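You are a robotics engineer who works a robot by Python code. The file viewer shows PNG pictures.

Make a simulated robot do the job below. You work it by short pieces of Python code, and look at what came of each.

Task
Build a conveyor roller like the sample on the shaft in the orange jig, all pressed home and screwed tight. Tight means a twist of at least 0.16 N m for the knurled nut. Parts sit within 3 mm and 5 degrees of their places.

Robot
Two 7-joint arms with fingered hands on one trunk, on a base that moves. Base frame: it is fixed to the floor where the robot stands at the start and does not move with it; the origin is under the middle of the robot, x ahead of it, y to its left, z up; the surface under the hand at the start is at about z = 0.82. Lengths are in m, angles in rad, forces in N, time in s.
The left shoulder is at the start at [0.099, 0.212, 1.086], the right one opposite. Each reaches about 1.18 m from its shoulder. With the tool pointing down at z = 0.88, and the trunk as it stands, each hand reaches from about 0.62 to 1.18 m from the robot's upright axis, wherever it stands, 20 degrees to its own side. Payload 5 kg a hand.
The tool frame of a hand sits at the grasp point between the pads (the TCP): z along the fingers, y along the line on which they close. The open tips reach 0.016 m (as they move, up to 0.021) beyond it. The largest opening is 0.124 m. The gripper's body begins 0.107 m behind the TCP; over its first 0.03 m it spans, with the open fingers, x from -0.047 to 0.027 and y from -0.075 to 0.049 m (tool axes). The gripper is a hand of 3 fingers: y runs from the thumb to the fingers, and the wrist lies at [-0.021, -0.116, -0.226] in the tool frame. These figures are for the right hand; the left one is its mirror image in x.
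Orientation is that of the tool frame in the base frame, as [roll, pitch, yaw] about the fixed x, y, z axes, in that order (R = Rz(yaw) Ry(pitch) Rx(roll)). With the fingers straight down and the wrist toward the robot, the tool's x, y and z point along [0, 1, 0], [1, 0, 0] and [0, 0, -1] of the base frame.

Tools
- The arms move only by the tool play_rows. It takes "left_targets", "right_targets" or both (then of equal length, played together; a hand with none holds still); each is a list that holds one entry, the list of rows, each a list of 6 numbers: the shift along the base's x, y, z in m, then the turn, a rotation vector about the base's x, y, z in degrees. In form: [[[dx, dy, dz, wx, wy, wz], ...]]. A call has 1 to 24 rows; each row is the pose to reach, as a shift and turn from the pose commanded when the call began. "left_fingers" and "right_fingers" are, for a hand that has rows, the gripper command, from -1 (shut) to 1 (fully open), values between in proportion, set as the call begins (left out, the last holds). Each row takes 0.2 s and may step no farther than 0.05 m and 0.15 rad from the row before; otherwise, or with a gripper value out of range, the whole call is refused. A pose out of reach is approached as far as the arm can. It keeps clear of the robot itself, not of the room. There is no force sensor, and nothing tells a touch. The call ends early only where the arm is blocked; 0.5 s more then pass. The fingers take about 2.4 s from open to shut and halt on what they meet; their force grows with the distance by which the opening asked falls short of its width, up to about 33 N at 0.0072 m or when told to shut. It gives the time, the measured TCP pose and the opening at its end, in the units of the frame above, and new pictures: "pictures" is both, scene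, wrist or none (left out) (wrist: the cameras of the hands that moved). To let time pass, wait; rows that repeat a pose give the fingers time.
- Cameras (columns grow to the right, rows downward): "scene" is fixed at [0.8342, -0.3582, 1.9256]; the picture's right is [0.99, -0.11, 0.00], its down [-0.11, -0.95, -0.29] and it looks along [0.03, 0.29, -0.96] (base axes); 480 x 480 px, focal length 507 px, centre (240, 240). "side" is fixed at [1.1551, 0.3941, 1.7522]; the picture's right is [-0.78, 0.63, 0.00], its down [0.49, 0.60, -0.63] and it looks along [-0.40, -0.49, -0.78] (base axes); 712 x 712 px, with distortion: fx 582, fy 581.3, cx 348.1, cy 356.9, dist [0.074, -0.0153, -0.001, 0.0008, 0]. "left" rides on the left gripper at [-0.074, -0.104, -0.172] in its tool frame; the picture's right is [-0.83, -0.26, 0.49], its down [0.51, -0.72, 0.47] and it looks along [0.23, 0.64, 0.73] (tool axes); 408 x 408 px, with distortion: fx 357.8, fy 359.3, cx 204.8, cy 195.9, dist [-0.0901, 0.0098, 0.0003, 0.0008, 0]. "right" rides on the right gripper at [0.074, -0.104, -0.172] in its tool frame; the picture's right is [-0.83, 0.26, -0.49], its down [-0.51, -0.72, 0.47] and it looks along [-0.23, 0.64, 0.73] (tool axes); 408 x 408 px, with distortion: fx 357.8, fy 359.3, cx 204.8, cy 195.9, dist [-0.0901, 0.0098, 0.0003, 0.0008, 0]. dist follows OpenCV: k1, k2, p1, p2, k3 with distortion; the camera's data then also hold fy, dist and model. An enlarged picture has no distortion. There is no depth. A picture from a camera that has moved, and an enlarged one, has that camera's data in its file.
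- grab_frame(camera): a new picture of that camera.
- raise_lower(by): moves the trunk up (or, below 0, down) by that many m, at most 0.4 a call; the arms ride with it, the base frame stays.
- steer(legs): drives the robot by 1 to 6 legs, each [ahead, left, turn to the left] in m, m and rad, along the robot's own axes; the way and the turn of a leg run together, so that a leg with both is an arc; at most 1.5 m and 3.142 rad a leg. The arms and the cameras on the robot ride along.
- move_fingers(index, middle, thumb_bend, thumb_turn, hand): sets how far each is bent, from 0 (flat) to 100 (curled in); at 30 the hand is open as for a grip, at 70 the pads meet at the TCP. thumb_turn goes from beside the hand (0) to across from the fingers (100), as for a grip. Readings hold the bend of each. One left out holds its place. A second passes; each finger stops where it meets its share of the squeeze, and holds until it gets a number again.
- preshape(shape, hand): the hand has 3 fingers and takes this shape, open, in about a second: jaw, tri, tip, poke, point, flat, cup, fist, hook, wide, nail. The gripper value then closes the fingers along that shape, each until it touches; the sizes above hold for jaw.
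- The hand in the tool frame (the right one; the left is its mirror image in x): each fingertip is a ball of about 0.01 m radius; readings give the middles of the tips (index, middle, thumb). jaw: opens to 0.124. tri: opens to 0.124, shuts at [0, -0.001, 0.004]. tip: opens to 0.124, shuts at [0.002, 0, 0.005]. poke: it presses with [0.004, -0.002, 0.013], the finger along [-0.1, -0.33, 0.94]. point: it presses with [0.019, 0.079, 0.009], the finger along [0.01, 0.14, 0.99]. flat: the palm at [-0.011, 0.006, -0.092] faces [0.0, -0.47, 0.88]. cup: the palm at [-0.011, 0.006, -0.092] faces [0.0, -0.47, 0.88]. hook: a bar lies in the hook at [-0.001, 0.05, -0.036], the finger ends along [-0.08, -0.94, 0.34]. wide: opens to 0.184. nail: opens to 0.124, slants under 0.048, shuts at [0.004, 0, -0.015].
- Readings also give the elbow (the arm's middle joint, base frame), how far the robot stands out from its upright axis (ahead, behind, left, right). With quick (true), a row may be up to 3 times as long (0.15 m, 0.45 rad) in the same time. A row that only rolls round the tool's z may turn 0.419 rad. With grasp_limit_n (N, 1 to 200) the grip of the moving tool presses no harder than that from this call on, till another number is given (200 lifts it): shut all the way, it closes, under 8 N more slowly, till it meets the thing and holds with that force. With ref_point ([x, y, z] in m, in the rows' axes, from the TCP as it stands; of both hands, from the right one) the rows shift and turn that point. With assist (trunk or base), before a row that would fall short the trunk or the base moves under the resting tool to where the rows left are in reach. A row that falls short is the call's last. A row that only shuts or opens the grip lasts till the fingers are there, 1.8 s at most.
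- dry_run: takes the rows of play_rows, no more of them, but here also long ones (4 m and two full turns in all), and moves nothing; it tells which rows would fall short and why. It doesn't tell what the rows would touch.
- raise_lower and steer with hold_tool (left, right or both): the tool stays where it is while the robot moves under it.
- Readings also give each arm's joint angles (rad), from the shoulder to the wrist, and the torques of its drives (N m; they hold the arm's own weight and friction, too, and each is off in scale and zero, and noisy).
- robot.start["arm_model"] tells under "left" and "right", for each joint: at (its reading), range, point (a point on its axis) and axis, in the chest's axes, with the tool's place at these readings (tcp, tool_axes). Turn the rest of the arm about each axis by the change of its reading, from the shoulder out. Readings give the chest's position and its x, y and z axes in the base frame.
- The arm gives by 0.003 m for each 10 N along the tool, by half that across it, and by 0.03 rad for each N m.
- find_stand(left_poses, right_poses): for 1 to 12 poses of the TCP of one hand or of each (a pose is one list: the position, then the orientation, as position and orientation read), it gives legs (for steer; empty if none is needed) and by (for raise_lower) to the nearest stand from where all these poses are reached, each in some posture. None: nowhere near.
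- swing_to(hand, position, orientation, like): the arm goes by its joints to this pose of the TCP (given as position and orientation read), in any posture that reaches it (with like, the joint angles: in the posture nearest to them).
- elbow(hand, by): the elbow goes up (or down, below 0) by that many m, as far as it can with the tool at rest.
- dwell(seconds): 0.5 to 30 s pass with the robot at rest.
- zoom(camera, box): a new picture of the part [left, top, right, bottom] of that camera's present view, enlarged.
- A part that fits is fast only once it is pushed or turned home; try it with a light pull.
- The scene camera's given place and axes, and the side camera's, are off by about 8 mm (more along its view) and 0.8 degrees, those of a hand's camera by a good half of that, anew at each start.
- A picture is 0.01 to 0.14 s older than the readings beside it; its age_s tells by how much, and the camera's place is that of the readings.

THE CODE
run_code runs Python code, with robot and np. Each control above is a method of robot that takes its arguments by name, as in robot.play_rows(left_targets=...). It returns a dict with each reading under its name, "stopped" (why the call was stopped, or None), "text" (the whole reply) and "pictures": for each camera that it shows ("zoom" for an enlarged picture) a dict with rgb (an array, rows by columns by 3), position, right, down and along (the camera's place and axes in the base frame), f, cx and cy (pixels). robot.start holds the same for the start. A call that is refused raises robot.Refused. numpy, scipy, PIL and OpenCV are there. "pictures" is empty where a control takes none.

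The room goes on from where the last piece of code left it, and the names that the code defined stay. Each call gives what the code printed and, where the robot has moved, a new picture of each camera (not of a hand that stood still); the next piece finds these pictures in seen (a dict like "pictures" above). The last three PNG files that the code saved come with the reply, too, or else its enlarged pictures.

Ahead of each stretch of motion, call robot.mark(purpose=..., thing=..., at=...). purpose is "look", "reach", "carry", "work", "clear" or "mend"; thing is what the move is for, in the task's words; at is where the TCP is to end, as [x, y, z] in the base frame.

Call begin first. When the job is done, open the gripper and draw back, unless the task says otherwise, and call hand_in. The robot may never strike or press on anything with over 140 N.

Request:
begin()

```text
The code runs in /workdir/runs/start0.
time: 0.0
left_position: [0.7418, 0.2139, 1.163]
left_orientation: [-3.142, 0.001, 1.57]
left_gripper_width: 0.1233
left_shape: jaw
left_bend: [30.0, 30.0, 30.0, 97.0]
left_fingertips: [[-0.0092, 0.0712, 0.0037], [0.0163, 0.0713, 0.0051], [-0.0001, -0.0719, 0.0024]]
left_joint angles: [2.065, 0.691, -0.665, 1.861, 1.063, -2.011, 0.782]
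left_joint torques: [44.01, 1.49, 13.19, -2.1, -0.82, 0.48, -0.05]
left_elbow: [0.4804, 0.5017, 1.0622]
right_position: [0.5691, -0.3678, 1.1393]
right_orientation: [-3.14, 0.001, 1.569]
right_gripper_width: 0.1238
right_shape: jaw
right_bend: [30.0, 30.0, 30.0, 97.0]
right_fingertips: [[0.0085, 0.0715, 0.0041], [-0.0157, 0.0716, 0.005], [0.0004, -0.0717, 0.0015]]
right_joint angles: [1.815, 1.176, -0.337, 2.194, -1.721, 1.951, -2.377]
right_joint torques: [22.82, 10.16, 11.69, -3.35, -0.65, -1.17, 0.14]
right_elbow: [0.2941, -0.6513, 1.0438]
trunk travel left (down, up): [-0.275, 0.288]
robot x, y, heading: [-0.0001, -0.0012, 0.0]
stands out: [0.838, 0.297, 0.596, 0.744]
chest position: [0.0822, -0.0001, 1.0983]
chest axes: [[0.8074, 0.0, -0.59], [0.0, 1.0, 0.0], [0.59, 0.0, 0.8074]]
at 0 s; pictures: scene, right, left, side
```

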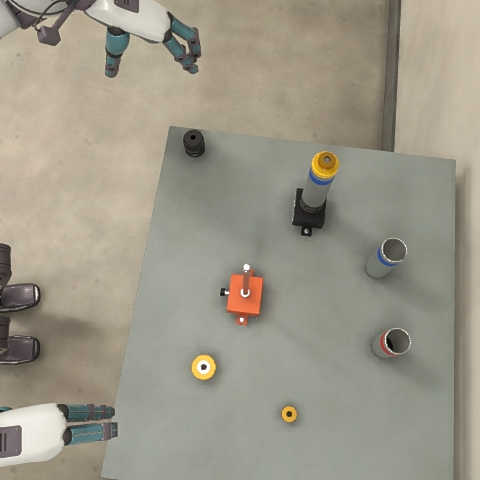

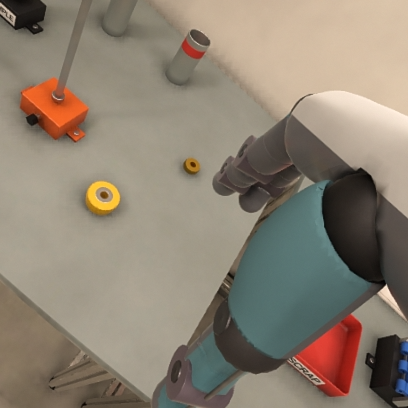

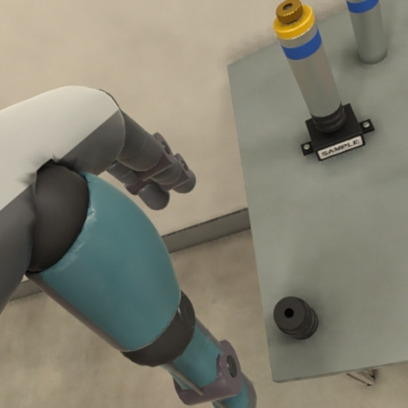

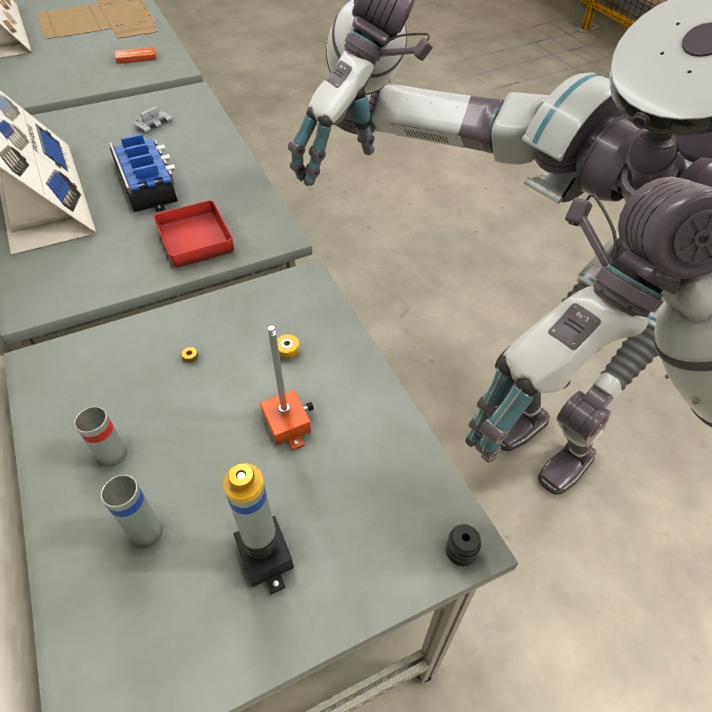

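```python
from PIL import Image
import cv2, json
print(robot.start.keys())
for k,v in robot.start['pictures'].items():
    print(k,{a:b for a,b in v.items() if a!='rgb'})
print(robot.start['arm_model'])
def zoom(cam,box,name=None):
    r=robot.zoom(camera=cam,box=box)
    p=r['pictures']['zoom']
    if name: Image.fromarray(p['rgb']).save(name)
    return p
Z={}
Z['s1']=zoom('side',[190,440,330,600],'a.png')
Z['s2']=zoom('side',[225,310,365,460],'b.png')
Z['s3']=zoom('left',[240,0,408,170],'c.png')
print({a:b for a,b in Z['s1'].items() if a!='rgb'},Z['s1']['rgb'].shape)
```

```text
dict_keys(['stopped', 'text', 'time', 'left_position', 'left_orientation', 'left_gripper_width', 'left_shape', 'left_bend', 'left_fingertips', 'left_joint angles', 'left_joint torques', 'left_elbow', 'right_position', 'right_orientation', 'right_gripper_width', 'right_shape', 'right_bend', 'right_fingertips', 'right_joint angles', 'right_joint torques', 'right_elbow', 'trunk travel left (down, up)', 'robot x, y, heading', 'stands out', 'chest position', 'chest axes', 'pictures', 'arm_model'])
scene {'position': array([ 0.8342, -0.3582,  1.9256]), 'right': array([ 0.9939, -0.1103,  0.    ]), 'down': array([-0.1054, -0.9498, -0.2944]), 'along': array([ 0.0325,  0.2927, -0.9557]), 'f': 506.8, 'cx': 240.0, 'cy': 240.0, 'age_s': 0.1}
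right {'position': array([ 0.464 , -0.2947,  1.3108]), 'right': array([ 0.2597, -0.8308,  0.4923]), 'down': array([-0.7219, -0.5056, -0.4725]), 'along': array([ 0.6414, -0.2326, -0.731 ]), 'f': 357.8, 'cx': 204.8, 'cy': 195.9, 'fy': 359.3, 'dist': array([-0.0901,  0.0098,  0.0003,  0.0008,  0.    ]), 'model': 'radial', 'age_s': 0.1}
left {'position': array([0.6397, 0.1393, 1.3329]), 'right': array([-0.2611, -0.831 , -0.4912]), 'down': array([-0.7222,  0.5058, -0.4719]), 'along': array([ 0.6406,  0.2315, -0.7322]), 'f': 357.8, 'cx': 204.8, 'cy': 195.9, 'fy': 359.3, 'dist': array([-0.0901,  0.0098,  0.0003,  0.0008,  0.    ]), 'model': 'radial', 'age_s': 0.088}
side {'position': array([1.1551, 0.3941, 1.7522]), 'right': array([-0.7787,  0.6274,  0.    ]), 'down': array([ 0.4867,  0.6041, -0.631 ]), 'along': array([-0.3959, -0.4914, -0.7758]), 'f': 582.0, 'cx': 348.1, 'cy': 356.9, 'fy': 581.3, 'dist': array([ 0.074 , -0.0153, -0.001 ,  0.0008,  0.    ]), 'model': 'radial', 'age_s': 0.112}
{'left': {'at': [2.06542, 0.69045, -0.66462, 1.86087, 1.06308, -2.0101, 0.78191], 'range': [[-1.15192, 2.96706], [-0.40143, 2.56563], [-2.56563, 2.56563], [0.03491, 2.51327], [-2.86234, 2.86234], [-2.00713, 2.00713], [-3.00197, 3.00197]], 'point': [[0.02, 0.1279, 0.0], [0.02, 0.2117, 0.0], [0.1174, 0.3031, 0.0525], [0.3436, 0.4994, 0.2067], [0.3354, 0.4263, 0.3326], [0.2691, 0.2348, 0.5541], [0.3217, 0.2348, 0.5382]], 'axis': [[0.0, -1.0, 0.0], [-0.4747, 0.0, 0.8801], [-0.6785, -0.6369, -0.366], [0.7341, -0.6068, -0.3048], [0.2209, 0.6378, -0.7379], [-0.2042, -0.7095, -0.6744], [-0.9571, 0.0, 0.2898]], 'slides': [False, False, False, False, False, False, False], 'tcp': [0.4956, 0.2134, 0.4404], 'tool_axes': [[0.0, 1.0, 0.0], [0.8074, 0.0, 0.59], [0.59, 0.0, -0.8074]]}, 'right': {'at': [1.81462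, 1.17653, -0.33702, 2.19388, -1.72089, 1.95198, -2.37801], 'range': [[-1.15192, 2.96706], [-0.40143, 2.56563], [-2.56563, 2.56563], [0.03491, 2.51327], [-2.86234, 2.86234], [-2.00713, 2.00713], [-3.00197, 3.00197]], 'point': [[0.02, -0.128, 0.0], [0.02, -0.2117, 0.0], [0.0735, -0.3442, 0.0133], [0.2008, -0.6489, 0.0799], [0.1902, -0.5824, 0.2092], [0.1416, -0.3897, 0.4343], [0.1942, -0.3897, 0.4184]], 'axis': [[0.0, -1.0, 0.0], [0.2414, 0.0, -0.9704], [0.3727, -0.9233, 0.0927], [-0.9254, -0.3625, 0.1105], [-0.1619, 0.6419, 0.7495], [-0.2004, 0.7223, -0.6619], [0.9571, 0.0, -0.2897]], 'slides': [False, False, False, False, False, False, False], 'tcp': [0.3681, -0.3683, 0.3206], 'tool_axes': [[0.0, 1.0, 0.0], [0.8074, 0.0, 0.59], [0.59, 0.0, -0.8074]]}}
{'position': array([1.1551, 0.3941, 1.7522]), 'right': array([-0.7787,  0.6274,  0.    ]), 'down': array([ 0.4867,  0.6041, -0.631 ]), 'along': array([-0.3959, -0.4914, -0.7758]), 'f': 2623.5, 'cx': 750.8, 'cy': -373.3, 'age_s': 0.112} (712, 712, 3)
at 0 s; pictures: a.png, b.png, c.png
```

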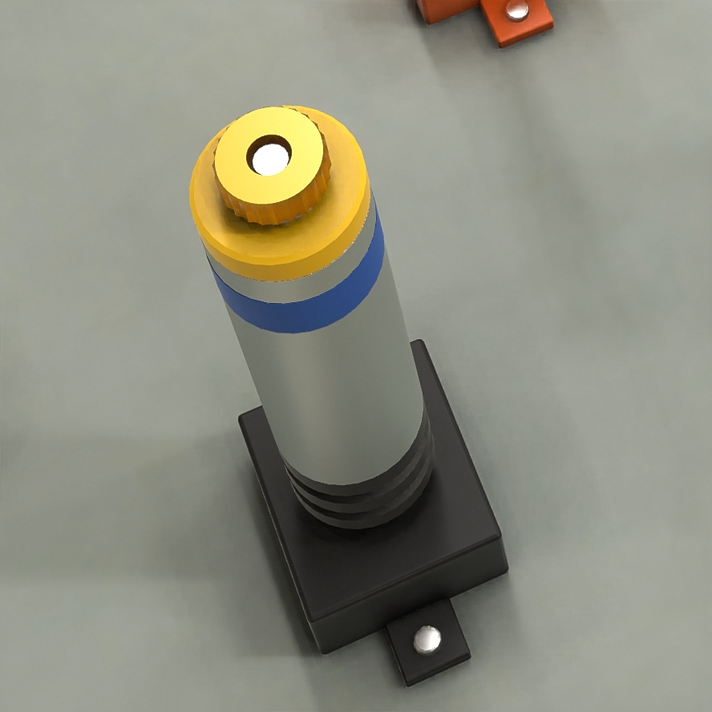

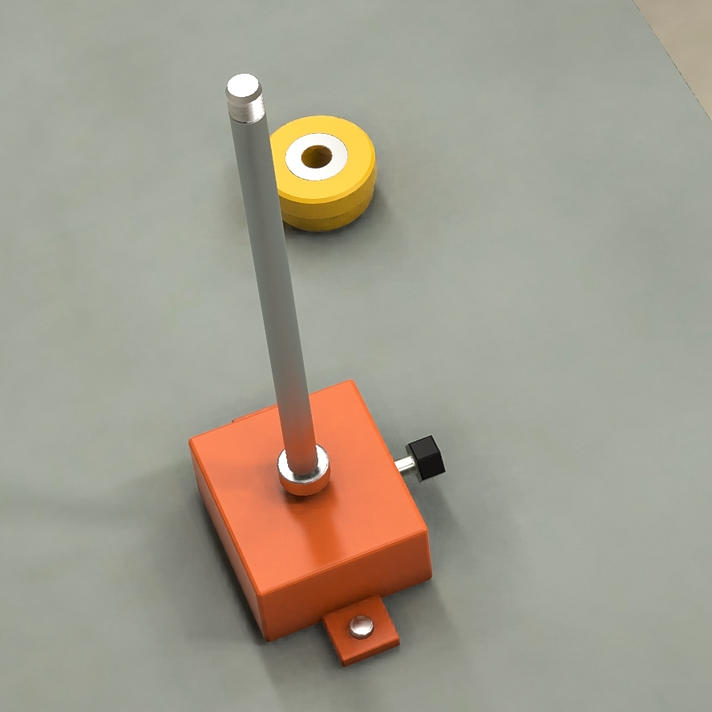

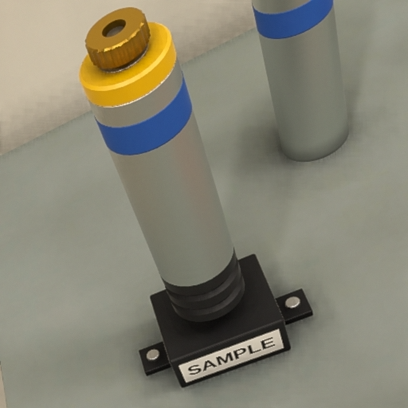

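```python
Z['s4']=zoom('side',[430,510,500,580],'a.png')
Z['s5']=zoom('side',[50,390,210,550],'b.png')
Z['s6']=zoom('left',[260,282,330,352],'c.png')
```

```text
at 0 s; pictures: a.png, b.png, c.png
```

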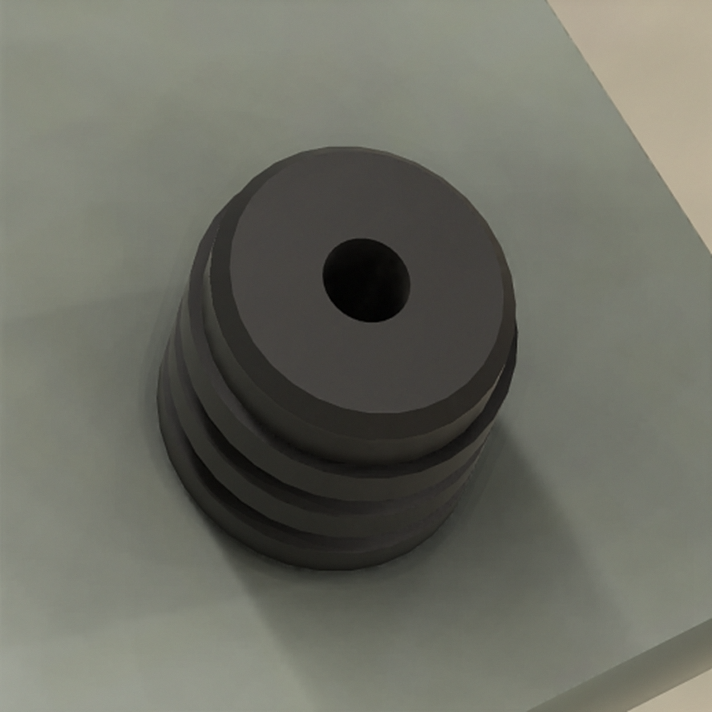

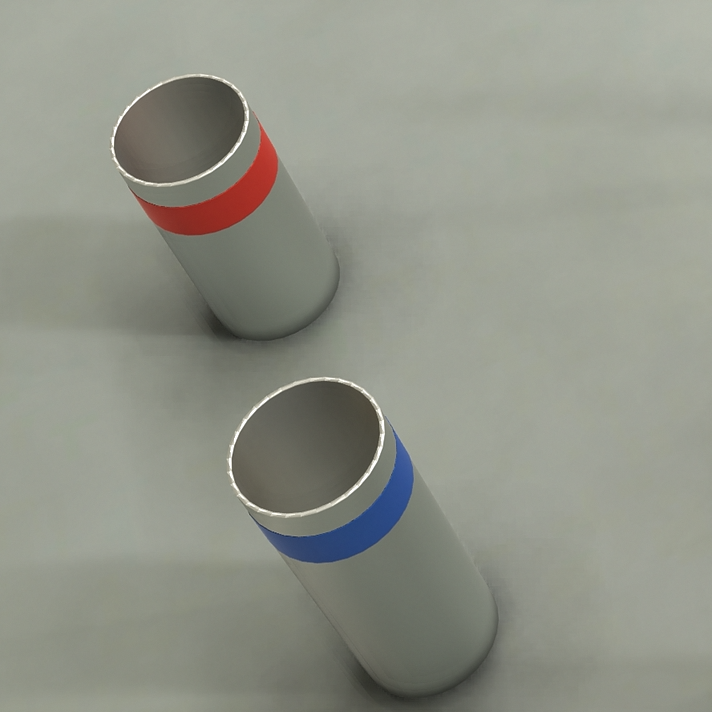

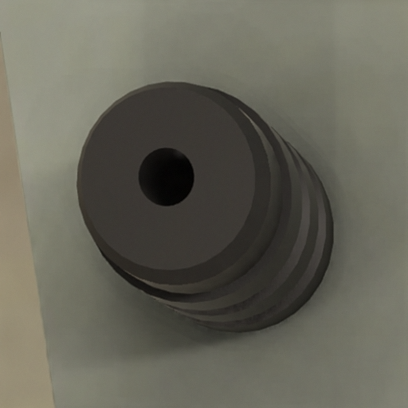

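```python
Z['r1']=zoom('right',[68,163,138,233],'a.png')
Z['r2']=zoom('right',[157,131,227,201],'b.png')
Z['s7']=zoom('side',[160,320,220,380],'c.png')
```

```text
at 0 s; pictures: a.png, b.png, c.png
```

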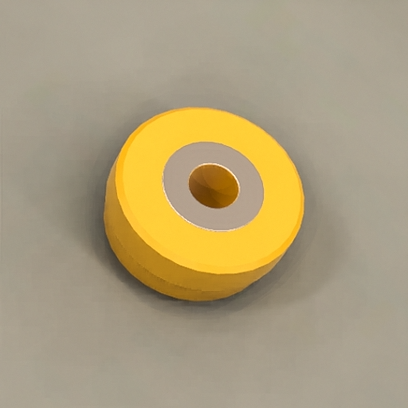

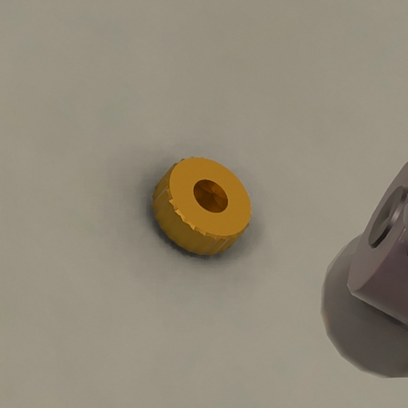

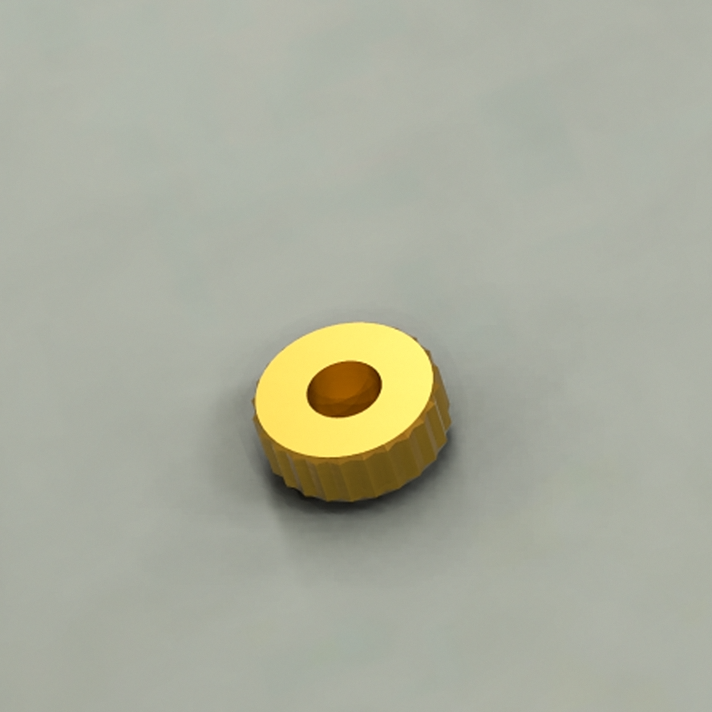

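```python
Z['c1']=zoom('scene',[205,250,285,330],'a.png')
Z['c2']=zoom('scene',[275,145,370,240],'b.png')
Z['c3']=zoom('scene',[150,105,230,185],'c.png')
```

```text
at 0 s; pictures: a.png, b.png, c.png
```

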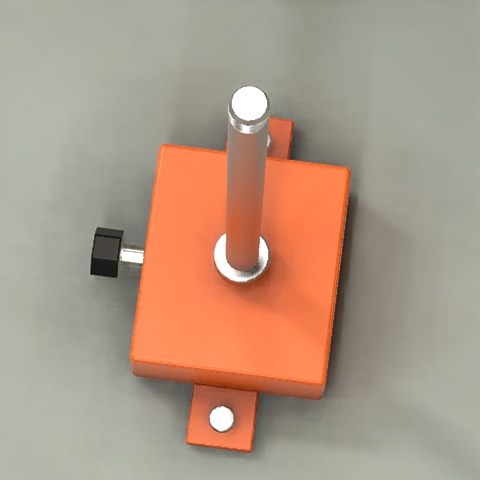

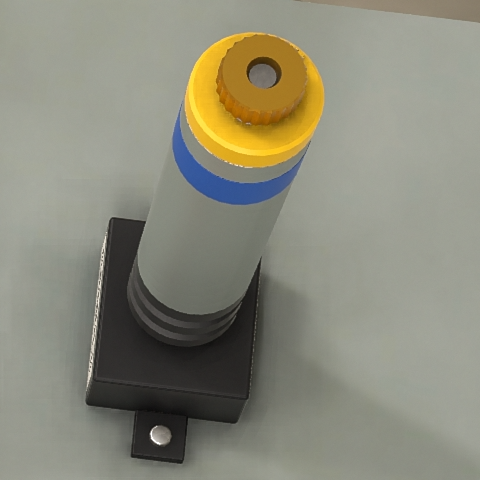

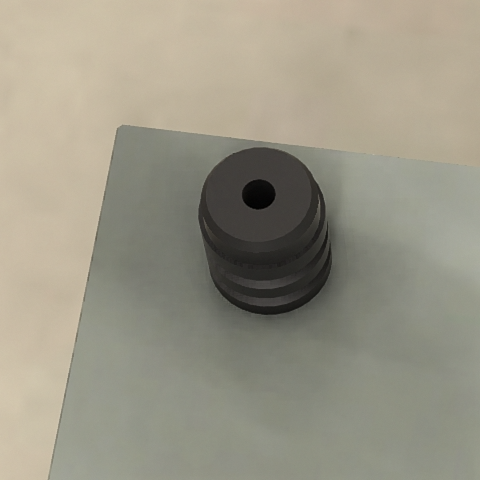

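```python
Z['c4']=zoom('scene',[345,220,425,300],'a.png')
Z['c5']=zoom('scene',[350,305,430,385],'b.png')
Z['c6']=zoom('scene',[185,330,305,450],'c.png')
```

```text
at 0 s; pictures: a.png, b.png, c.png
```

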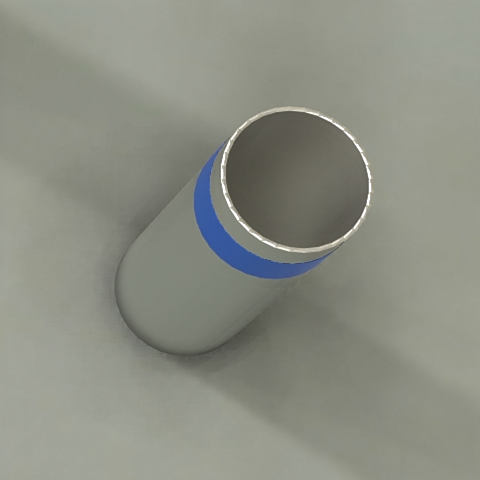

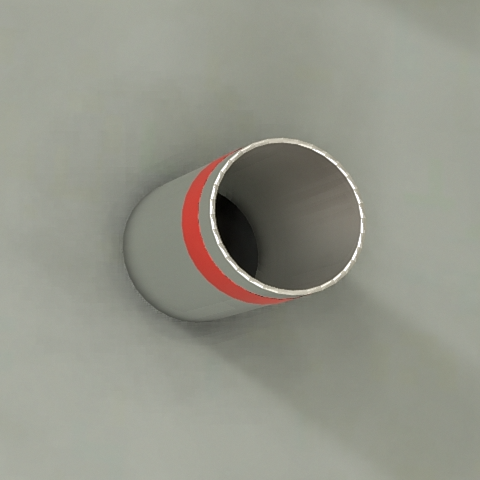

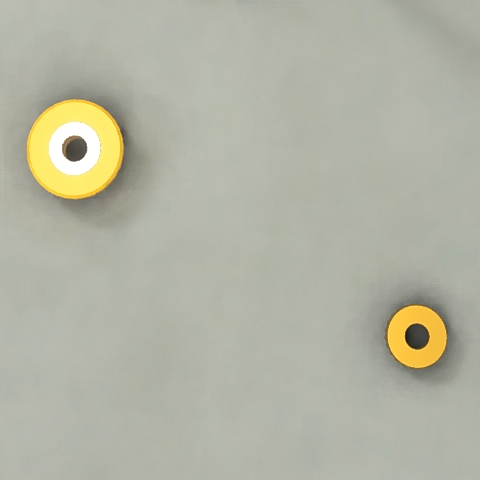

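```python
Z['r3']=zoom('right',[10,60,100,150],'a.png')
Z['r4']=zoom('right',[90,0,220,130],'b.png')
Z['l2']=zoom('left',[290,90,385,185],'c.png')
```

```text
at 0 s; pictures: a.png, b.png, c.png
```

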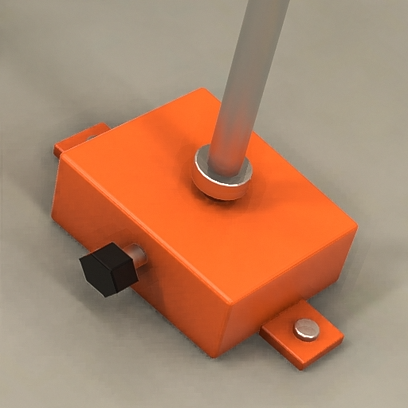

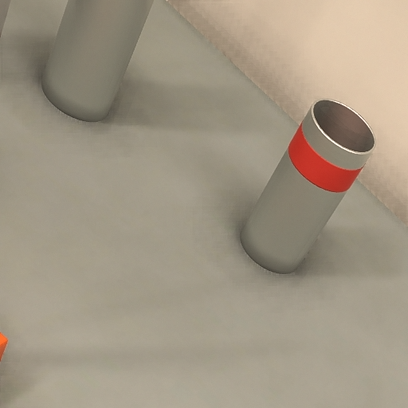

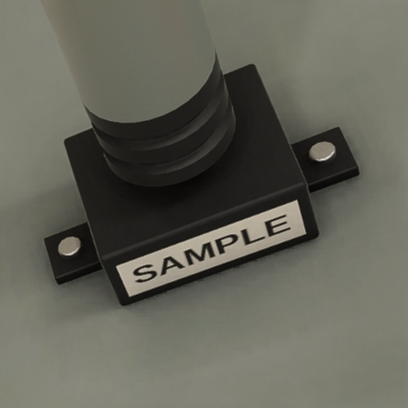

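```python
from scipy.optimize import least_squares
from scipy.spatial.transform import Rotation as Rot
np.set_printoptions(precision=4,suppress=True,linewidth=160)
camof={k:('side' if k in('s1','s2','s4','s5','s7') else 'left' if k in('s3','s6','l2') else 'right' if k[0]=='r' else 'scene') for k in Z}
obs={
'shaft':{'s2':(243.5,86),'c1':(249.5,103.5)},
'black':{'s4':(366.5,280),'s6':(166.5,177),'c3':(258.5,194.5)},
'yellow':{'s2':(316.5,157),'r1':(213.5,185.5),'c6':(74.5,148.5)},
'nut':{'s7':(344.5,389),'r2':(210,196),'c6':(417,336.5)},
'snut':{'s1':(269,154.5),'s3':(116.5,29.5),'c2':(264,72)},
'blue':{'s5':(306.5,446.5),'c4':(296.5,179.5)},
'red':{'s5':(180.5,130),'c5':(287.5,216.5),'r4':(343.5,126.5)},
'js-':{'c1':(221.5,418),'r3':(307,328)},
'ss+':{'s1':(427,638),'l2':(69,245.5)},
'ss-':{'c2':(161,434.5),'l2':(322,150.5)},
'j-+':{'c1':(162,145),'s2':(428,530),'r3':(62,153)},
'j++':{'c1':(350,169),'s2':(260,595),'r3':(204,88)},
'j--':{'c1':(131,360),'s2':(352,380),'r3':(231,304)},
'j+-':{'c1':(326,384),'s2':(190,439),'r3':(357,224)},
'collar':{'c1':(241.5,254.5),'s2':(303.5,463),'r3':(223,165)},
}
def camR(p): 
    R=np.array([p['right'],p['down'],p['along']]).T
    U,S,Vt=np.linalg.svd(R); return U@Vt
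def proj(p,X,d=np.zeros(6)):
    R=Rot.from_rotvec(d[3:]).as_matrix()@camR(p)
    q=(np.atleast_2d(X)-(p['position']+d[:3]))@R
    x=q[:,0]/q[:,2];y=q[:,1]/q[:,2]
    if 'dist' in p:
        k1,k2,p1,p2,k3=p['dist'];r2=x*x+y*y;k=1+k1*r2+k2*r2*r2
        x,y=x*k+2*p1*x*y+p2*(r2+2*x*x),y*k+p1*(r2+2*y*y)+2*p2*x*y
    return np.c_[p['f']*x+p['cx'],p.get('fy',p['f'])*y+p['cy']]
cams=['scene','side','left','right']
names=list(obs)
def res(v):
    D={c:v[6*i:6*i+6] for i,c in enumerate(cams)}
    P={n:v[24+3*i:27+3*i] for i,n in enumerate(names)}
    r=[]
    for n in names:
        for k,uv in obs[n].items():
            s=1.0 if n[0]!='j' or n=='js-' else 2.0
            r+=list((proj(Z[k],P[n],D[camof[k]])[0]+OFF-uv)/s)
    for c in cams:
        s=1 if c in('scene','side') else .55
        r+=list(D[c][:3]/(0.006*s))+list(D[c][3:]/(np.radians(.55)*s))
    r+=list((P['shaft'][:2]-P['collar'][:2])/0.0003)
    r+=[(P[a][2]-P['j-+'][2])/0.0003 for a in('j++','j--','j+-')]
    r+=[(P[a][2]-P['js-'][2])/0.0003 for a in('ss+','ss-')]
    return np.array(r)
OFF=0
v0=np.r_[np.zeros(24),np.tile([.85,-.1,.9],len(names))]
sol=least_squares(res,v0)
print(sol.cost)
D={c:sol.x[6*i:6*i+6] for i,c in enumerate(cams)}
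P={n:sol.x[24+3*i:27+3*i] for i,n in enumerate(names)}
C=np.linalg.inv(sol.jac.T@sol.jac);sd=np.sqrt(np.diag(C))
for c in cams: print(c,D[c][:3],np.degrees(D[c][3:]))
for i,n in enumerate(names): print(n,P[n],sd[24+3*i:27+3*i])
print(res(sol.x))
```

```text
6.398233285344598
scene [ 0.0036 -0.0043  0.0012] [ 0.2661 -0.0645 -0.0192]
side [-0.0007  0.001  -0.0053] [-0.2733 -0.1798  0.1237]
left [-0.0005 -0.0001  0.0018] [-0.4532  0.2186 -0.0184]
right [-0.0004  0.0011 -0.0005] [-0.0448  0.0594 -0.0371]
shaft [ 0.8734 -0.1494  1.0817] [0.0025 0.0025 0.0032]
black [0.794  0.2278 0.8701] [0.0025 0.0028 0.0041]
yellow [ 0.7704 -0.2919  0.8417] [0.0025 0.0027 0.0043]
nut [ 0.9354 -0.4035  0.8308] [0.003  0.0032 0.0044]
snut [1.0434 0.0356 1.0853] [0.003  0.0025 0.0031]
blue [ 1.1724 -0.1176  0.9664] [0.0035 0.0028 0.0037]
red [ 1.1543 -0.2903  0.9311] [0.0035 0.003  0.0039]
js- [ 0.8606 -0.2003  0.8252] [0.0026 0.0026 0.0043]
ss+ [1.0564 0.0864 0.8253] [0.0032 0.0027 0.0043]
ss- [ 1.0314 -0.015   0.8253] [0.0031 0.0026 0.0043]
j-+ [ 0.8498 -0.103   0.8512] [0.0026 0.0025 0.0042]
j++ [ 0.9163 -0.1196  0.8512] [0.0027 0.0026 0.0042]
j-- [ 0.8306 -0.1797  0.8512] [0.0026 0.0026 0.0042]
j+- [ 0.8978 -0.1958  0.8512] [0.0027 0.0026 0.0042]
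collar [ 0.8734 -0.1494  0.8658] [0.0026 0.0025 0.0041]
[-0.1284  0.0702 -0.0317 -0.1204 -0.0794  0.0419  0.0364 -0.0196 -0.2271 -0.1304  0.121  -0.2193 -0.2035  0.0008  0.452   0.2386  0.1759  0.0635  0.2226
 -0.0554  0.2289  0.0871  0.2022 -0.0395 -0.774  -0.1582  0.042   0.5646  0.3193 -0.0349  0.3313  0.05   -0.2558 -0.0959 -0.1341 -0.1811 -0.0231  0.2524
 -0.3028  0.3577 -0.0123 -0.6182  0.1987  0.3107  0.3801 -0.2004  0.3188 -0.0162  0.1602  0.3272  0.0148 -0.335  -0.562   0.0909 -0.3113  0.6273 -0.2905
 -0.0375 -0.5933 -0.0642 -0.3261 -0.0152  0.0841 -0.3182 -0.1171 -0.6407 -0.0239 -0.169  -0.8279 -0.3829 -0.6222  0.455   0.4299  0.1677  0.1229 -0.1348
  0.1992 -0.1764  0.1397  0.1967  0.5988 -0.7196  0.193   0.4838 -0.1173 -0.0349 -0.1199  0.175  -0.8829 -0.497  -0.3268  0.225  -0.1552 -0.0247  0.5308
 -1.4981  0.7228 -0.0609 -0.1082  0.3242 -0.1513 -0.1483  0.1962 -0.1225 -0.1098 -0.0964 -0.0182 -0.2073  0.0574  0.0993  0.138 ]
at 0 s; pictures: none, as the robot has not moved
```

```python
def ray(p,uv,d=np.zeros(6)):
    R=Rot.from_rotvec(d[3:]).as_matrix()@camR(p)
    if 'dist' in p:
        K=np.array([[p['f'],0,p['cx']],[0,p['fy'],p['cy']],[0,0,1]])
        x,y=cv2.undistortPoints(np.array([[uv]],float),K,np.array(p['dist']))[0,0]
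    else: x,y=(uv[0]-p['cx'])/p['f'],(uv[1]-p['cy'])/p['f']
    v=R@np.array([x,y,1.]);return p['position']+d[:3],v/np.linalg.norm(v)
def onz(k,uv,z):
    o,v=ray(Z[k],uv,D[camof[k]]);return o+v*(z-o[2])/v[2]
def rad(k,uv,c): return np.linalg.norm((onz(k,uv,c[2])-c)[:2])
def silr(k,uv,c):
    o,v=ray(Z[k],uv,D[camof[k]]);n=np.cross(v,[0,0,1]);n/=np.linalg.norm(n);return abs((c-o)@n)
def zat(k,uv,c,r):
    o,v=ray(Z[k],uv,D[camof[k]]);a=v[:2]@v[:2];b=2*v[:2]@(o-c)[:2];cc=(o-c)[:2]@(o-c)[:2]-r*r
    t=(-b-np.sqrt(b*b-4*a*cc))/(2*a);return (o+t*v)[2]
print('black hole',rad('s4',(323,280),P['black']),rad('s4',(410,280),P['black']),'top',rad('s4',(231,270),P['black']),rad('s4',(503,290),P['black']))
print('spigot',silr('s4',(204,300),P['black']),'body',silr('s4',(158,395),P['black']),silr('s4',(517,345),P['black']))
print('z spigot chamfer',zat('s4',(345,437),P['black'],.0232),'spigot bottom',zat('s4',(340,462),P['black'],.0232))
for uv in [(335,476),(330,498),(326,512),(320,535),(316,548),(310,569)]: print(uv,zat('s4',uv,P['black'],.025))
print('tube',rad('c4',(221,179),P['blue']),rad('c4',(372,179),P['blue']),'inner',rad('c4',(226,179),P['blue']),rad('c4',(368,179),P['blue']),'bottom',zat('s5',(435,694),P['blue'],.025), zat('c4',(150,345),P['blue'],.025))
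print('red bottom',zat('s5',(280,338),P['red'],.025))
print('yellow',rad('c6',(26.5,148.5),P['yellow']),rad('c6',(123,148.5),P['yellow']),'hole',rad('r1',(189,185),P['yellow']),rad('r1',(239,186),P['yellow']),'steel',rad('r1',(163,180),P['yellow']))
print('yellow z',zat('s2',(325,203),P['yellow'],.025),zat('s2',(327,219),P['yellow'],.025),zat('s2',(330,231),P['yellow'],.023))
print('nut',rad('s7',(255,400),P['nut']),silr('s7',(452,410),P['nut']),'hole',rad('s7',(307,393),P['nut']),zat('s7',(365,499),P['nut'],.016))
print('shaft',silr('s2',(232,125),P['shaft']),silr('s2',(267,120),P['shaft']),silr('s2',(285,460),P['shaft']),'thread end',zat('s2',(248,123),P['shaft'],.006),'collar',rad('c1',(214,255),P['collar']),rad('c1',(269,255),P['collar']))
c=P['snut']
print('sample: nut bottom',zat('s1',(285,223),c,.016),'yellow edge',zat('s1',(295,265),c,.025),'yellow bottom',zat('s1',(298,279),c,.025),'band',zat('s1',(305,302),c,.025),zat('s1',(312,331),c,.025),'tube bottom',zat('s1',(362,482),c,.025),'black bottom',zat('s1',(376,526),c,.025))
print('tube band',zat('s5',(325,534),P['blue'],.025),zat('s5',(338,559),P['blue'],.025))
print('sample shaft top', onz('s1',(270,159),1.081),onz('c2',(262,76),1.081))
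print('jig bottom',zat('s2',(268,640),np.r_[P['j++'][:2],0],.002) if 0 else '')
```

```text
black hole 0.0065692989717146 0.006594404579163521 top 0.02038020942283522 0.02050575422595175
spigot 0.021693546955157808 body 0.023881961731264733 0.0235546679704917
z spigot chamfer 0.8659961612060245 spigot bottom 0.856289352432485
(335, 476) 0.8550528839052989
(330, 498) 0.8462749058674831
(326, 512) 0.8405459585243216
(320, 535) 0.8310408987362933
(316, 548) 0.8255508856466847
(310, 569) 0.8165974420417962
tube 0.024936386443118082 0.024753583815184207 inner 0.023291171467022573 0.023437330592547812 bottom 0.8168714148168794 0.8179853015962837
red bottom 0.8163137699451066
yellow 0.02519501285026889 0.024980536683669587 hole 0.0064640470128037066 0.006933836817972719 steel 0.01319351747125774
yellow z 0.8399628735552355 0.8292054819126452 0.818432066323374
nut 0.01520486655498336 0.016013526599692175 hole 0.006396847286284895 0.8199462969811271
shaft 0.005673914048227006 0.005871350460029953 0.006867885115621764 thread end 1.0703960453870214 collar 0.009785165287912402 0.009696803684666199
sample: nut bottom 1.0741494288518036 yellow edge 1.0657326913977685 yellow bottom 1.0570424057367471 band 1.0420810026898586 1.022820979349049 tube bottom 0.9061235929479973 black bottom 0.8668815342484512
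tube band 0.952128811855685 0.933691721088862
sample shaft top [1.0432 0.0346 1.081 ] [1.0435 0.0363 1.081 ]
jig bottom
at 0 s; pictures: none, as the robot has not moved
```

```python
import time
AM=robot.start['arm_model']
S=robot.start
def rpy2R(o): return Rot.from_euler('xyz',o).as_matrix()
def R2rpy(R): return Rot.from_matrix(R).as_euler('xyz')
def chest(S): return np.array(S['chest position']),np.array(S['chest axes']).T
def fk(h,q,ch=None,full=False):
    m=AM[h];cp,cR=ch if ch is not None else chest(S)
    R=np.eye(3);t=np.zeros(3);pts=[];axs=[]
    for i in range(7):
        a=np.array(m['axis'][i]);a/=np.linalg.norm(a);p=np.array(m['point'][i])
        pts.append(cp+cR@(R@p+t));axs.append(cR@R@a)
        Ri=Rot.from_rotvec(a*(q[i]-m['at'][i])).as_matrix()
        t=R@(p-Ri@p)+t;R=R@Ri
    pos=cp+cR@(R@np.array(m['tcp'])+t);Rt=cR@R@np.array(m['tool_axes']).T
    return (pos,Rt,np.array(pts),np.array(axs)) if full else (pos,Rt)
def jac(h,q,ch=None):
    pos,Rt,pts,axs=fk(h,q,ch,True)
    return np.vstack([np.cross(axs,pos-pts).T,axs.T])
def ik(h,pos,R,q0,ch=None,it=60):
    lo,hi=np.array(AM[h]['range']).T;q=np.clip(np.array(q0,float),lo,hi)
    for i in range(it):
        p,Rt,pts,axs=fk(h,q,ch,True)
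        e=np.r_[pos-p,.3*Rot.from_matrix(R@Rt.T).as_rotvec()]
        if np.linalg.norm(e)<2e-4: break
        J=np.vstack([np.cross(axs,p-pts).T,.3*axs.T])
        w=np.ones(7)
        for k in range(3):
            Jw=J*w;dq=w*(Jw.T@np.linalg.solve(Jw@Jw.T+1e-4*np.eye(6),e))
            bad=((q+dq>hi)&(q>hi-1e-3))|((q+dq<lo)&(q<lo+1e-3))
            if not bad.any(): break
            w[bad]=0
        dq*=min(1,.3/np.abs(dq).max());q=np.clip(q+dq,lo,hi)
    return q,np.linalg.norm(e)
for h in('left','right'):
    p,R,pts,axs=fk(h,S[h+'_joint angles'],full=True);print(p,S[h+'_position'],R2rpy(R));print(pts)
R0=np.array([[0,1,0],[1,0,0],[0,0,-1.]]).T
def Rz(a): return Rot.from_euler('z',a,degrees=True).as_matrix()
def Rx(a): return Rot.from_euler('x',a,degrees=True).as_matrix()
def Ry(a): return Rot.from_euler('y',a,degrees=True).as_matrix()
def ori(h,yaw,tilt=0): return Rz(yaw)@Rx(-tilt if h=='left' else tilt)@R0
print(ori('left',0,60))
for tilt in(45,60):
  for yaw in(20,0,-20,-40):
    q=S['left_joint angles'];print('tilt',tilt,'yaw',yaw)
    for pos in([.794,.228,.85],[.873,-.149,1.13],[.873,-.149,.898]):
        q,e=ik('left',np.array(pos),ori('left',yaw,tilt),q);pts=fk('left',q,full=True)[2]
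        print('  ',q.round(2),round(e,4),'elbow',pts[3].round(2),'wrist',pts[5].round(2))
```

```text
[0.7421 0.2137 1.161 ] [0.7418, 0.2139, 1.163] [-3.1404 -0.0009  1.5717]
[[0.0983 0.1278 1.0865]
 [0.0983 0.2116 1.0865]
 [0.2079 0.3031 1.0714]
 [0.4814 0.4995 1.0623]
 [0.5492 0.4264 1.1687]
 [0.6265 0.2348 1.3866]
 [0.6596 0.2349 1.3427]]
[ 0.5688 -0.368   1.1402] [0.5691, -0.3678, 1.1393] [ 3.1404 -0.0012  1.5709]
[[ 0.0983 -0.1281  1.0865]
 [ 0.0983 -0.2118  1.0865]
 [ 0.1495 -0.3443  1.0657]
 [ 0.2917 -0.6489  1.0443]
 [ 0.3593 -0.5824  1.155 ]
 [ 0.4527 -0.3896  1.3655]
 [ 0.4858 -0.3896  1.3217]]
[[ 0.     1.     0.   ]
 [ 0.5    0.    -0.866]
 [-0.866  0.    -0.5  ]]
tilt 45 yaw 20
   [ 1.11  0.84 -0.34  2.01  0.85 -1.09  1.25] 0.0 elbow [0.28 0.56 0.81] wrist [0.63 0.35 0.99]
   [ 1.89  0.15 -0.7   1.65  0.57 -1.58  1.55] 0.0 elbow [0.56 0.26 0.97] wrist [ 0.7  -0.02  1.27]
   [ 1.56  0.23 -0.82  1.73  0.39 -1.32  1.59] 0.0 elbow [0.49 0.3  0.82] wrist [ 0.7  -0.02  1.04]
tilt 45 yaw 0
   [ 1.17  0.81 -0.3   1.83  1.27 -1.1   0.72] 0.0 elbow [0.3  0.55 0.81] wrist [0.68 0.4  0.99]
   [ 1.91  0.2  -0.67  1.54  0.91 -1.4   1.22] 0.0 elbow [0.56 0.29 0.98] wrist [0.76 0.03 1.27]
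   [ 1.58  0.27 -0.76  1.62  0.76 -1.15  1.17] 0.0 elbow [0.49 0.32 0.84] wrist [0.76 0.03 1.04]
tilt 45 yaw -20
   [ 1.3   0.74 -0.33  1.61  1.56 -1.29  0.29] 0.0 elbow [0.35 0.53 0.82] wrist [0.74 0.43 0.99]
   [ 1.95  0.2  -0.66  1.34  1.25 -1.35  0.8 ] 0.0 elbow [0.56 0.28 1.  ] wrist [0.82 0.05 1.27]
   [ 1.64  0.25 -0.73  1.42  1.17 -1.13  0.68] 0.0 elbow [0.51 0.31 0.86] wrist [0.82 0.05 1.04]
tilt 45 yaw -40
   [ 1.45  0.66 -0.41  1.37  1.72 -1.55 -0.04] 0.0001 elbow [0.4  0.49 0.85] wrist [0.82 0.44 0.99]
   [ 2.03  0.12 -0.64  1.04  1.52 -1.46  0.37] 0.0001 elbow [0.57 0.25 1.03] wrist [0.9  0.06 1.27]
   [ 1.73  0.16 -0.69  1.14  1.46 -1.3   0.21] 0.0 elbow [0.53 0.27 0.89] wrist [0.9  0.06 1.04]
tilt 60 yaw 20
   [ 0.95  0.78 -0.19  1.99  0.96 -0.87  1.2 ] 0.0 elbow [0.24 0.54 0.77] wrist [0.61 0.38 0.94]
   [ 1.74  0.15 -0.61  1.75  0.49 -1.39  1.63] 0.0 elbow [0.54 0.26 0.9 ] wrist [0.69 0.   1.22]
   [ 1.4   0.22 -0.71  1.77  0.32 -1.08  1.63] 0.0 elbow [0.45 0.29 0.77] wrist [0.69 0.   0.99]
tilt 60 yaw 0
   [ 1.06  0.73 -0.18  1.78  1.45 -1.02  0.64] 0.0 elbow [0.28 0.53 0.77] wrist [0.68 0.43 0.94]
   [ 1.79  0.23 -0.61  1.61  0.94 -1.2   1.3 ] 0.0 elbow [0.54 0.3  0.92] wrist [0.76 0.06 1.22]
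   [ 1.47  0.28 -0.68  1.63  0.85 -0.93  1.17] 0.0 elbow [0.46 0.32 0.79] wrist [0.76 0.06 0.99]
tilt 60 yaw -20
   [ 1.23  0.67 -0.23  1.52  1.72 -1.3   0.27] 0.0002 elbow [0.34 0.5  0.79] wrist [0.76 0.46 0.94]
   [ 1.85  0.21 -0.6   1.36  1.37 -1.21  0.85] 0.0 elbow [0.55 0.29 0.95] wrist [0.83 0.08 1.22]
   [ 1.55  0.24 -0.64  1.39  1.34 -1.03  0.62] 0.0 elbow [0.49 0.3  0.82] wrist [0.83 0.08 0.99]
tilt 60 yaw -40
   [ 1.43  0.59 -0.33  1.23  1.84 -1.62  0.  ] 0.0 elbow [0.41 0.47 0.83] wrist [0.84 0.46 0.94]
   [ 1.96  0.11 -0.57  1.01  1.65 -1.42  0.41] 0.0001 elbow [0.57 0.24 1.  ] wrist [0.92 0.08 1.22]
   [ 1.68  0.13 -0.6   1.04  1.62 -1.3   0.19] 0.0 elbow [0.53 0.25 0.87] wrist [0.92 0.08 0.99]
at 0 s; pictures: none, as the robot has not moved
```

```python
def tips(S,h): return np.array(S[h+'_position'])+np.array(S[h+'_fingertips'])@rpy2R(S[h+'_orientation']).T
def circ(c,r,R=np.eye(3),n=72):
    a=np.linspace(0,2*np.pi,n);return np.asarray(c)+np.c_[r*np.cos(a),r*np.sin(a),0*a]@R.T
def draw(p,d,curves=(),balls=(),name='a.png',scale=1):
    im=np.ascontiguousarray(p['rgb']).copy()
    if scale!=1: im=cv2.resize(im,None,fx=scale,fy=scale,interpolation=cv2.INTER_CUBIC)
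    for c in curves:
        for u in proj(p,c,d): cv2.circle(im,tuple(np.round(((u+.5)*scale-.5)*16).astype(int).tolist()),10,(0,255,0),-1,cv2.LINE_AA,4)
    for b in balls:
        u=proj(p,b,d)[0];r=.01*p['f']/((b-p['position'])@p['along'])
        cv2.circle(im,tuple(np.round(((u+.5)*scale-.5)*16).astype(int).tolist()),int(r*16*scale),(255,0,0),1,cv2.LINE_AA,4)
    Image.fromarray(im).save(name)
p=zoom('side',[270,70,400,200]);draw(p,D['side'],balls=tips(S,'right'),name='a.png')
p=zoom('scene',[90,0,210,120]);draw(p,D['scene'],balls=tips(S,'left'),name='b.png',scale=1.5)
p=zoom('side',[440,350,560,470]);draw(p,D['side'],balls=tips(S,'left'),name='c.png')
```

```text
at 0 s; pictures: a.png, b.png, c.png
```

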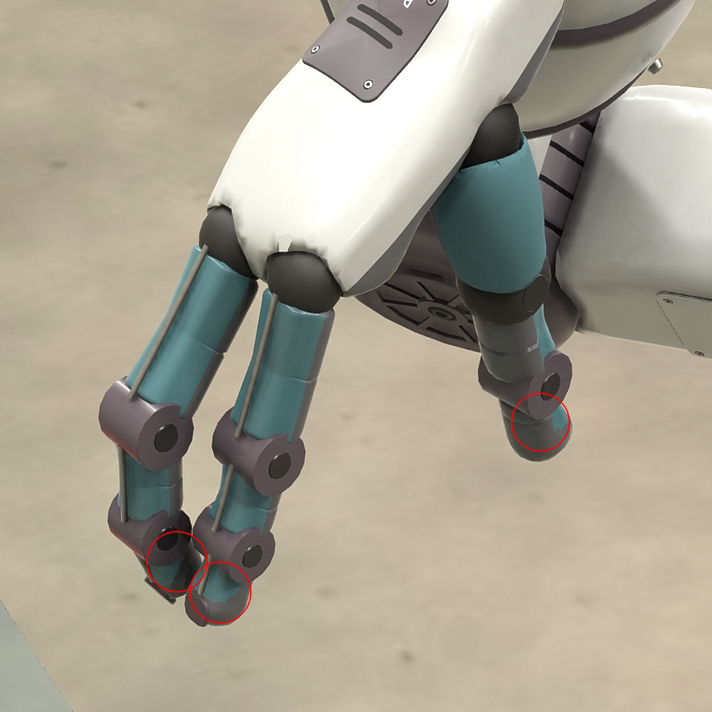

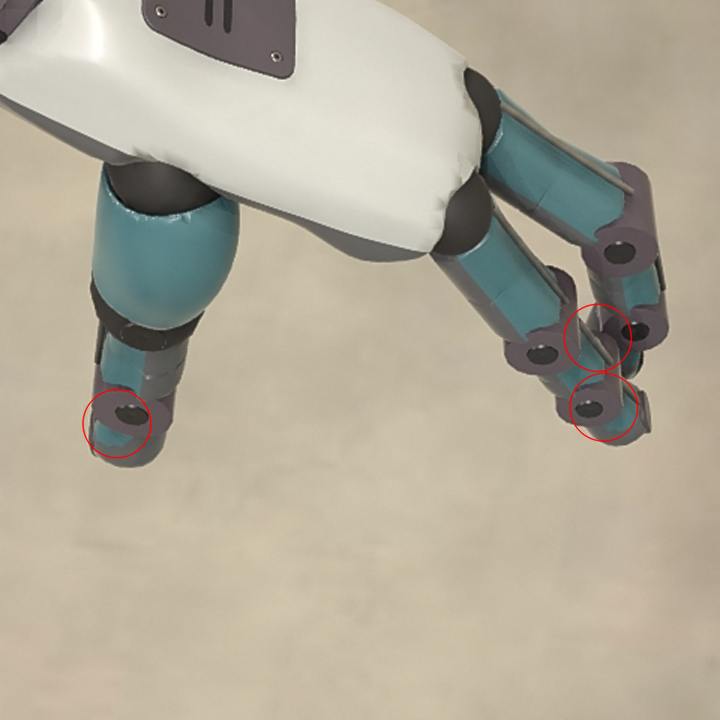

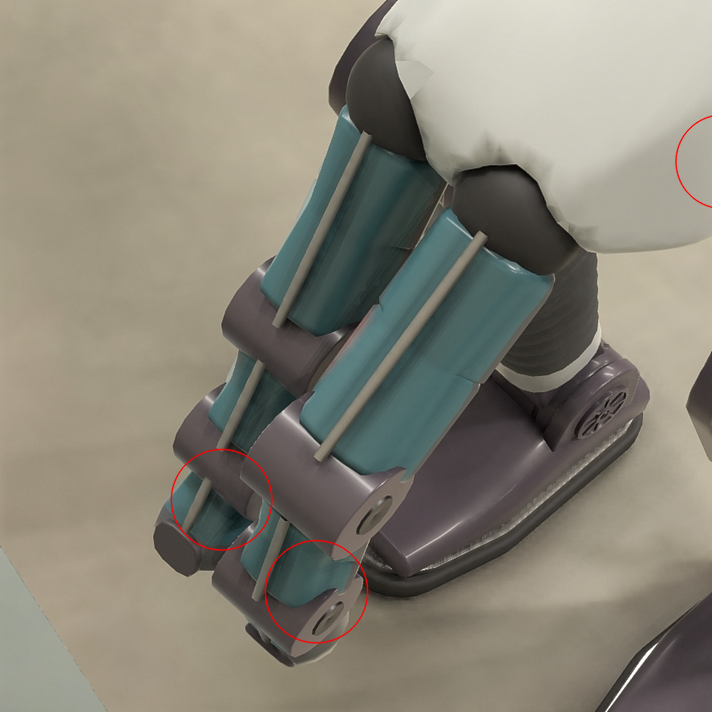

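```python
CMD={h:[np.array(S[h+'_position']),rpy2R(S[h+'_orientation'])] for h in('left','right')}
LOG=[]
def g_of(w): return float(np.clip(w/.062-1,-1,1))
def rows_of(h,poses):
    p0,Rc=CMD[h]
    return [[float(x) for x in np.r_[p-p0,np.degrees(Rot.from_matrix(R@Rc.T).as_rotvec())]] for p,R in poses]
def pose(h,s=None):
    s=s or S;return np.array(s[h+'_position']),rpy2R(s[h+'_orientation'])
def report(h):
    p,R=pose(h);pc,Rc=CMD[h]
    print(f"t={S['time']:.1f} {h} pos",p,'err mm',((p-pc)*1e3).round(1),'rot err deg',np.degrees(Rot.from_matrix(R@Rc.T).as_rotvec()).round(2),'w',S[h+'_gripper_width'],'stopped',S['stopped'])
def play(h,poses,g=None,quiet=False,**kw):
    global S
    for i in range(0,len(poses),24):
        ch=poses[i:i+24];a={h+'_targets':[rows_of(h,ch)]}
        if g is not None and i==0:a[h+'_fingers']=g
        S=robot.play_rows(**a,**kw);LOG.append(S);CMD[h]=[np.array(ch[-1][0]),ch[-1][1]]
        if S['stopped']: print('STOPPED',S['text']);break
    if not quiet: report(h)
    return S
def dry(h,poses):
    r=robot.dry_run(**{h+'_targets':[rows_of(h,poses)]});print(r['text'][:900]);return r
def ease(n): 
    t=np.arange(1,n+1)/n;return .3*t+.7*(.5-.5*np.cos(np.pi*t))
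def slerp(Ra,Rb,s): return Rot.from_rotvec(s*Rot.from_matrix(Rb@Ra.T).as_rotvec()).as_matrix()@Ra
def bez(pts,s):
    pts=[np.array(p,float) for p in pts]
    while len(pts)>1: pts=[(1-s)*a+s*b for a,b in zip(pts,pts[1:])]
    return pts[0]
def curve(h,pts,R=None,n=10,start=None,rs=(0,1),lin=False):
    p0,Ra=start or CMD[h];R=Ra if R is None else R
    ss=np.linspace(0,1,400);B=np.array([bez([p0]+list(pts),s) for s in ss]);L=np.r_[0,np.cumsum(np.linalg.norm(np.diff(B,axis=0),axis=1)+1e-9)];L/=L[-1]
    return [(np.array([np.interp(s,L,B[:,i]) for i in range(3)]),slerp(Ra,R,np.clip((s-rs[0])/(rs[1]-rs[0]),0,1))) for s in (np.arange(1,n+1)/n if lin else ease(n))]
def steps(h,poses,start=None):
    ps=[start or CMD[h]]+poses
    print('max step',max(np.linalg.norm(a[0]-b[0]) for a,b in zip(ps,ps[1:])).round(4),max(Rot.from_matrix(a[1]@b[1].T).magnitude() for a,b in zip(ps,ps[1:])))
Rb=ori('left',0,60)
gb=np.array([.795,.228,.852]);pre=gb-.06*Rb[:,2]
path=curve('left',[pre+[0,.03,.1],pre],Rb,12);steps('left',path)
r=dry('left',path+[(gb,Rb)])
```

```text
max step 0.0348 0.12092650800666821
every row is in reach
left fingertips at the last pose, as now bent (base frame): [[0.867, 0.22, 0.856], [0.867, 0.231, 0.834], [0.724, 0.226, 0.849]]
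at 0 s; pictures: scene, side
```

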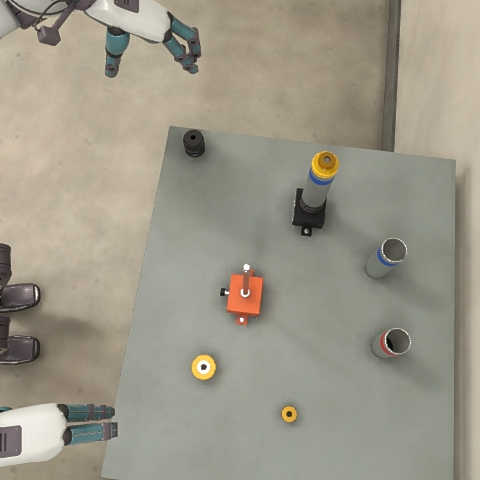

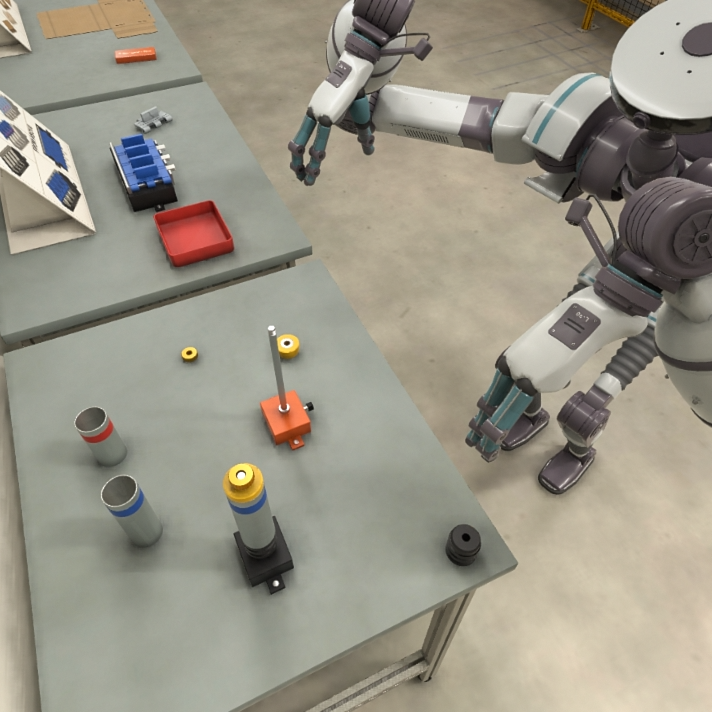

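```python
robot.mark(purpose='reach',thing='black end cap',at=gb.tolist())
play('left',path,g=g_of(.09))
print(S['text'])
```

```text
t=2.8 left pos [0.795  0.2791 0.8803] err mm [ 0.  -0.9 -1.7] rot err deg [-0.05 -0.13 -0.05] w 0.0911 stopped None
time: 2.8
left_position: [0.795, 0.2791, 0.8803]
left_orientation: [3.137, 1.048, 1.566]
left_gripper_width: 0.0911
left_shape: jaw
left_bend: [41.0, 41.0, 40.0, 99.0]
left_fingertips: [[-0.0082, 0.0536, 0.0048], [0.015, 0.0536, 0.0043], [0.0, -0.0563, 0.0043]]
left_joint angles: [1.115, 0.906, -0.257, 1.731, 1.649, -0.942, 0.585]
left_joint torques: [36.01, 22.34, 16.31, 7.19, 0.7, 1.04, -0.21]
left_elbow: [0.2727, 0.5805, 0.8339]
right_position: [0.5691, -0.3677, 1.1393]
right_orientation: [-3.14, 0.001, 1.569]
right_gripper_width: 0.1237
right_shape: jaw
right_bend: [30.0, 30.0, 30.0, 97.0]
right_fingertips: [[0.0085, 0.0715, 0.0041], [-0.0157, 0.0716, 0.005], [0.0004, -0.0717, 0.0015]]
right_joint angles: [1.817, 1.176, -0.337, 2.194, -1.721, 1.953, -2.377]
right_joint torques: [23.39, 10.71, 11.12, -3.71, -0.65, -0.97, 0.14]
right_elbow: [0.2932, -0.6497, 1.0427]
left joints allow a turn about the tool's z of: [2.967, -2.967]
trunk travel left (down, up): [-0.275, 0.288]
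robot x, y, heading: [-0.0001, -0.0012, 0.0]
stands out: [0.886, 0.297, 0.674, 0.744]
chest position: [0.0837, 0.0004, 1.0977]
chest axes: [[0.807, 0.0, -0.5905], [-0.0001, 1.0, -0.0001], [0.5905, 0.0001, 0.807]]
at 3 s; pictures: scene, left, side
```

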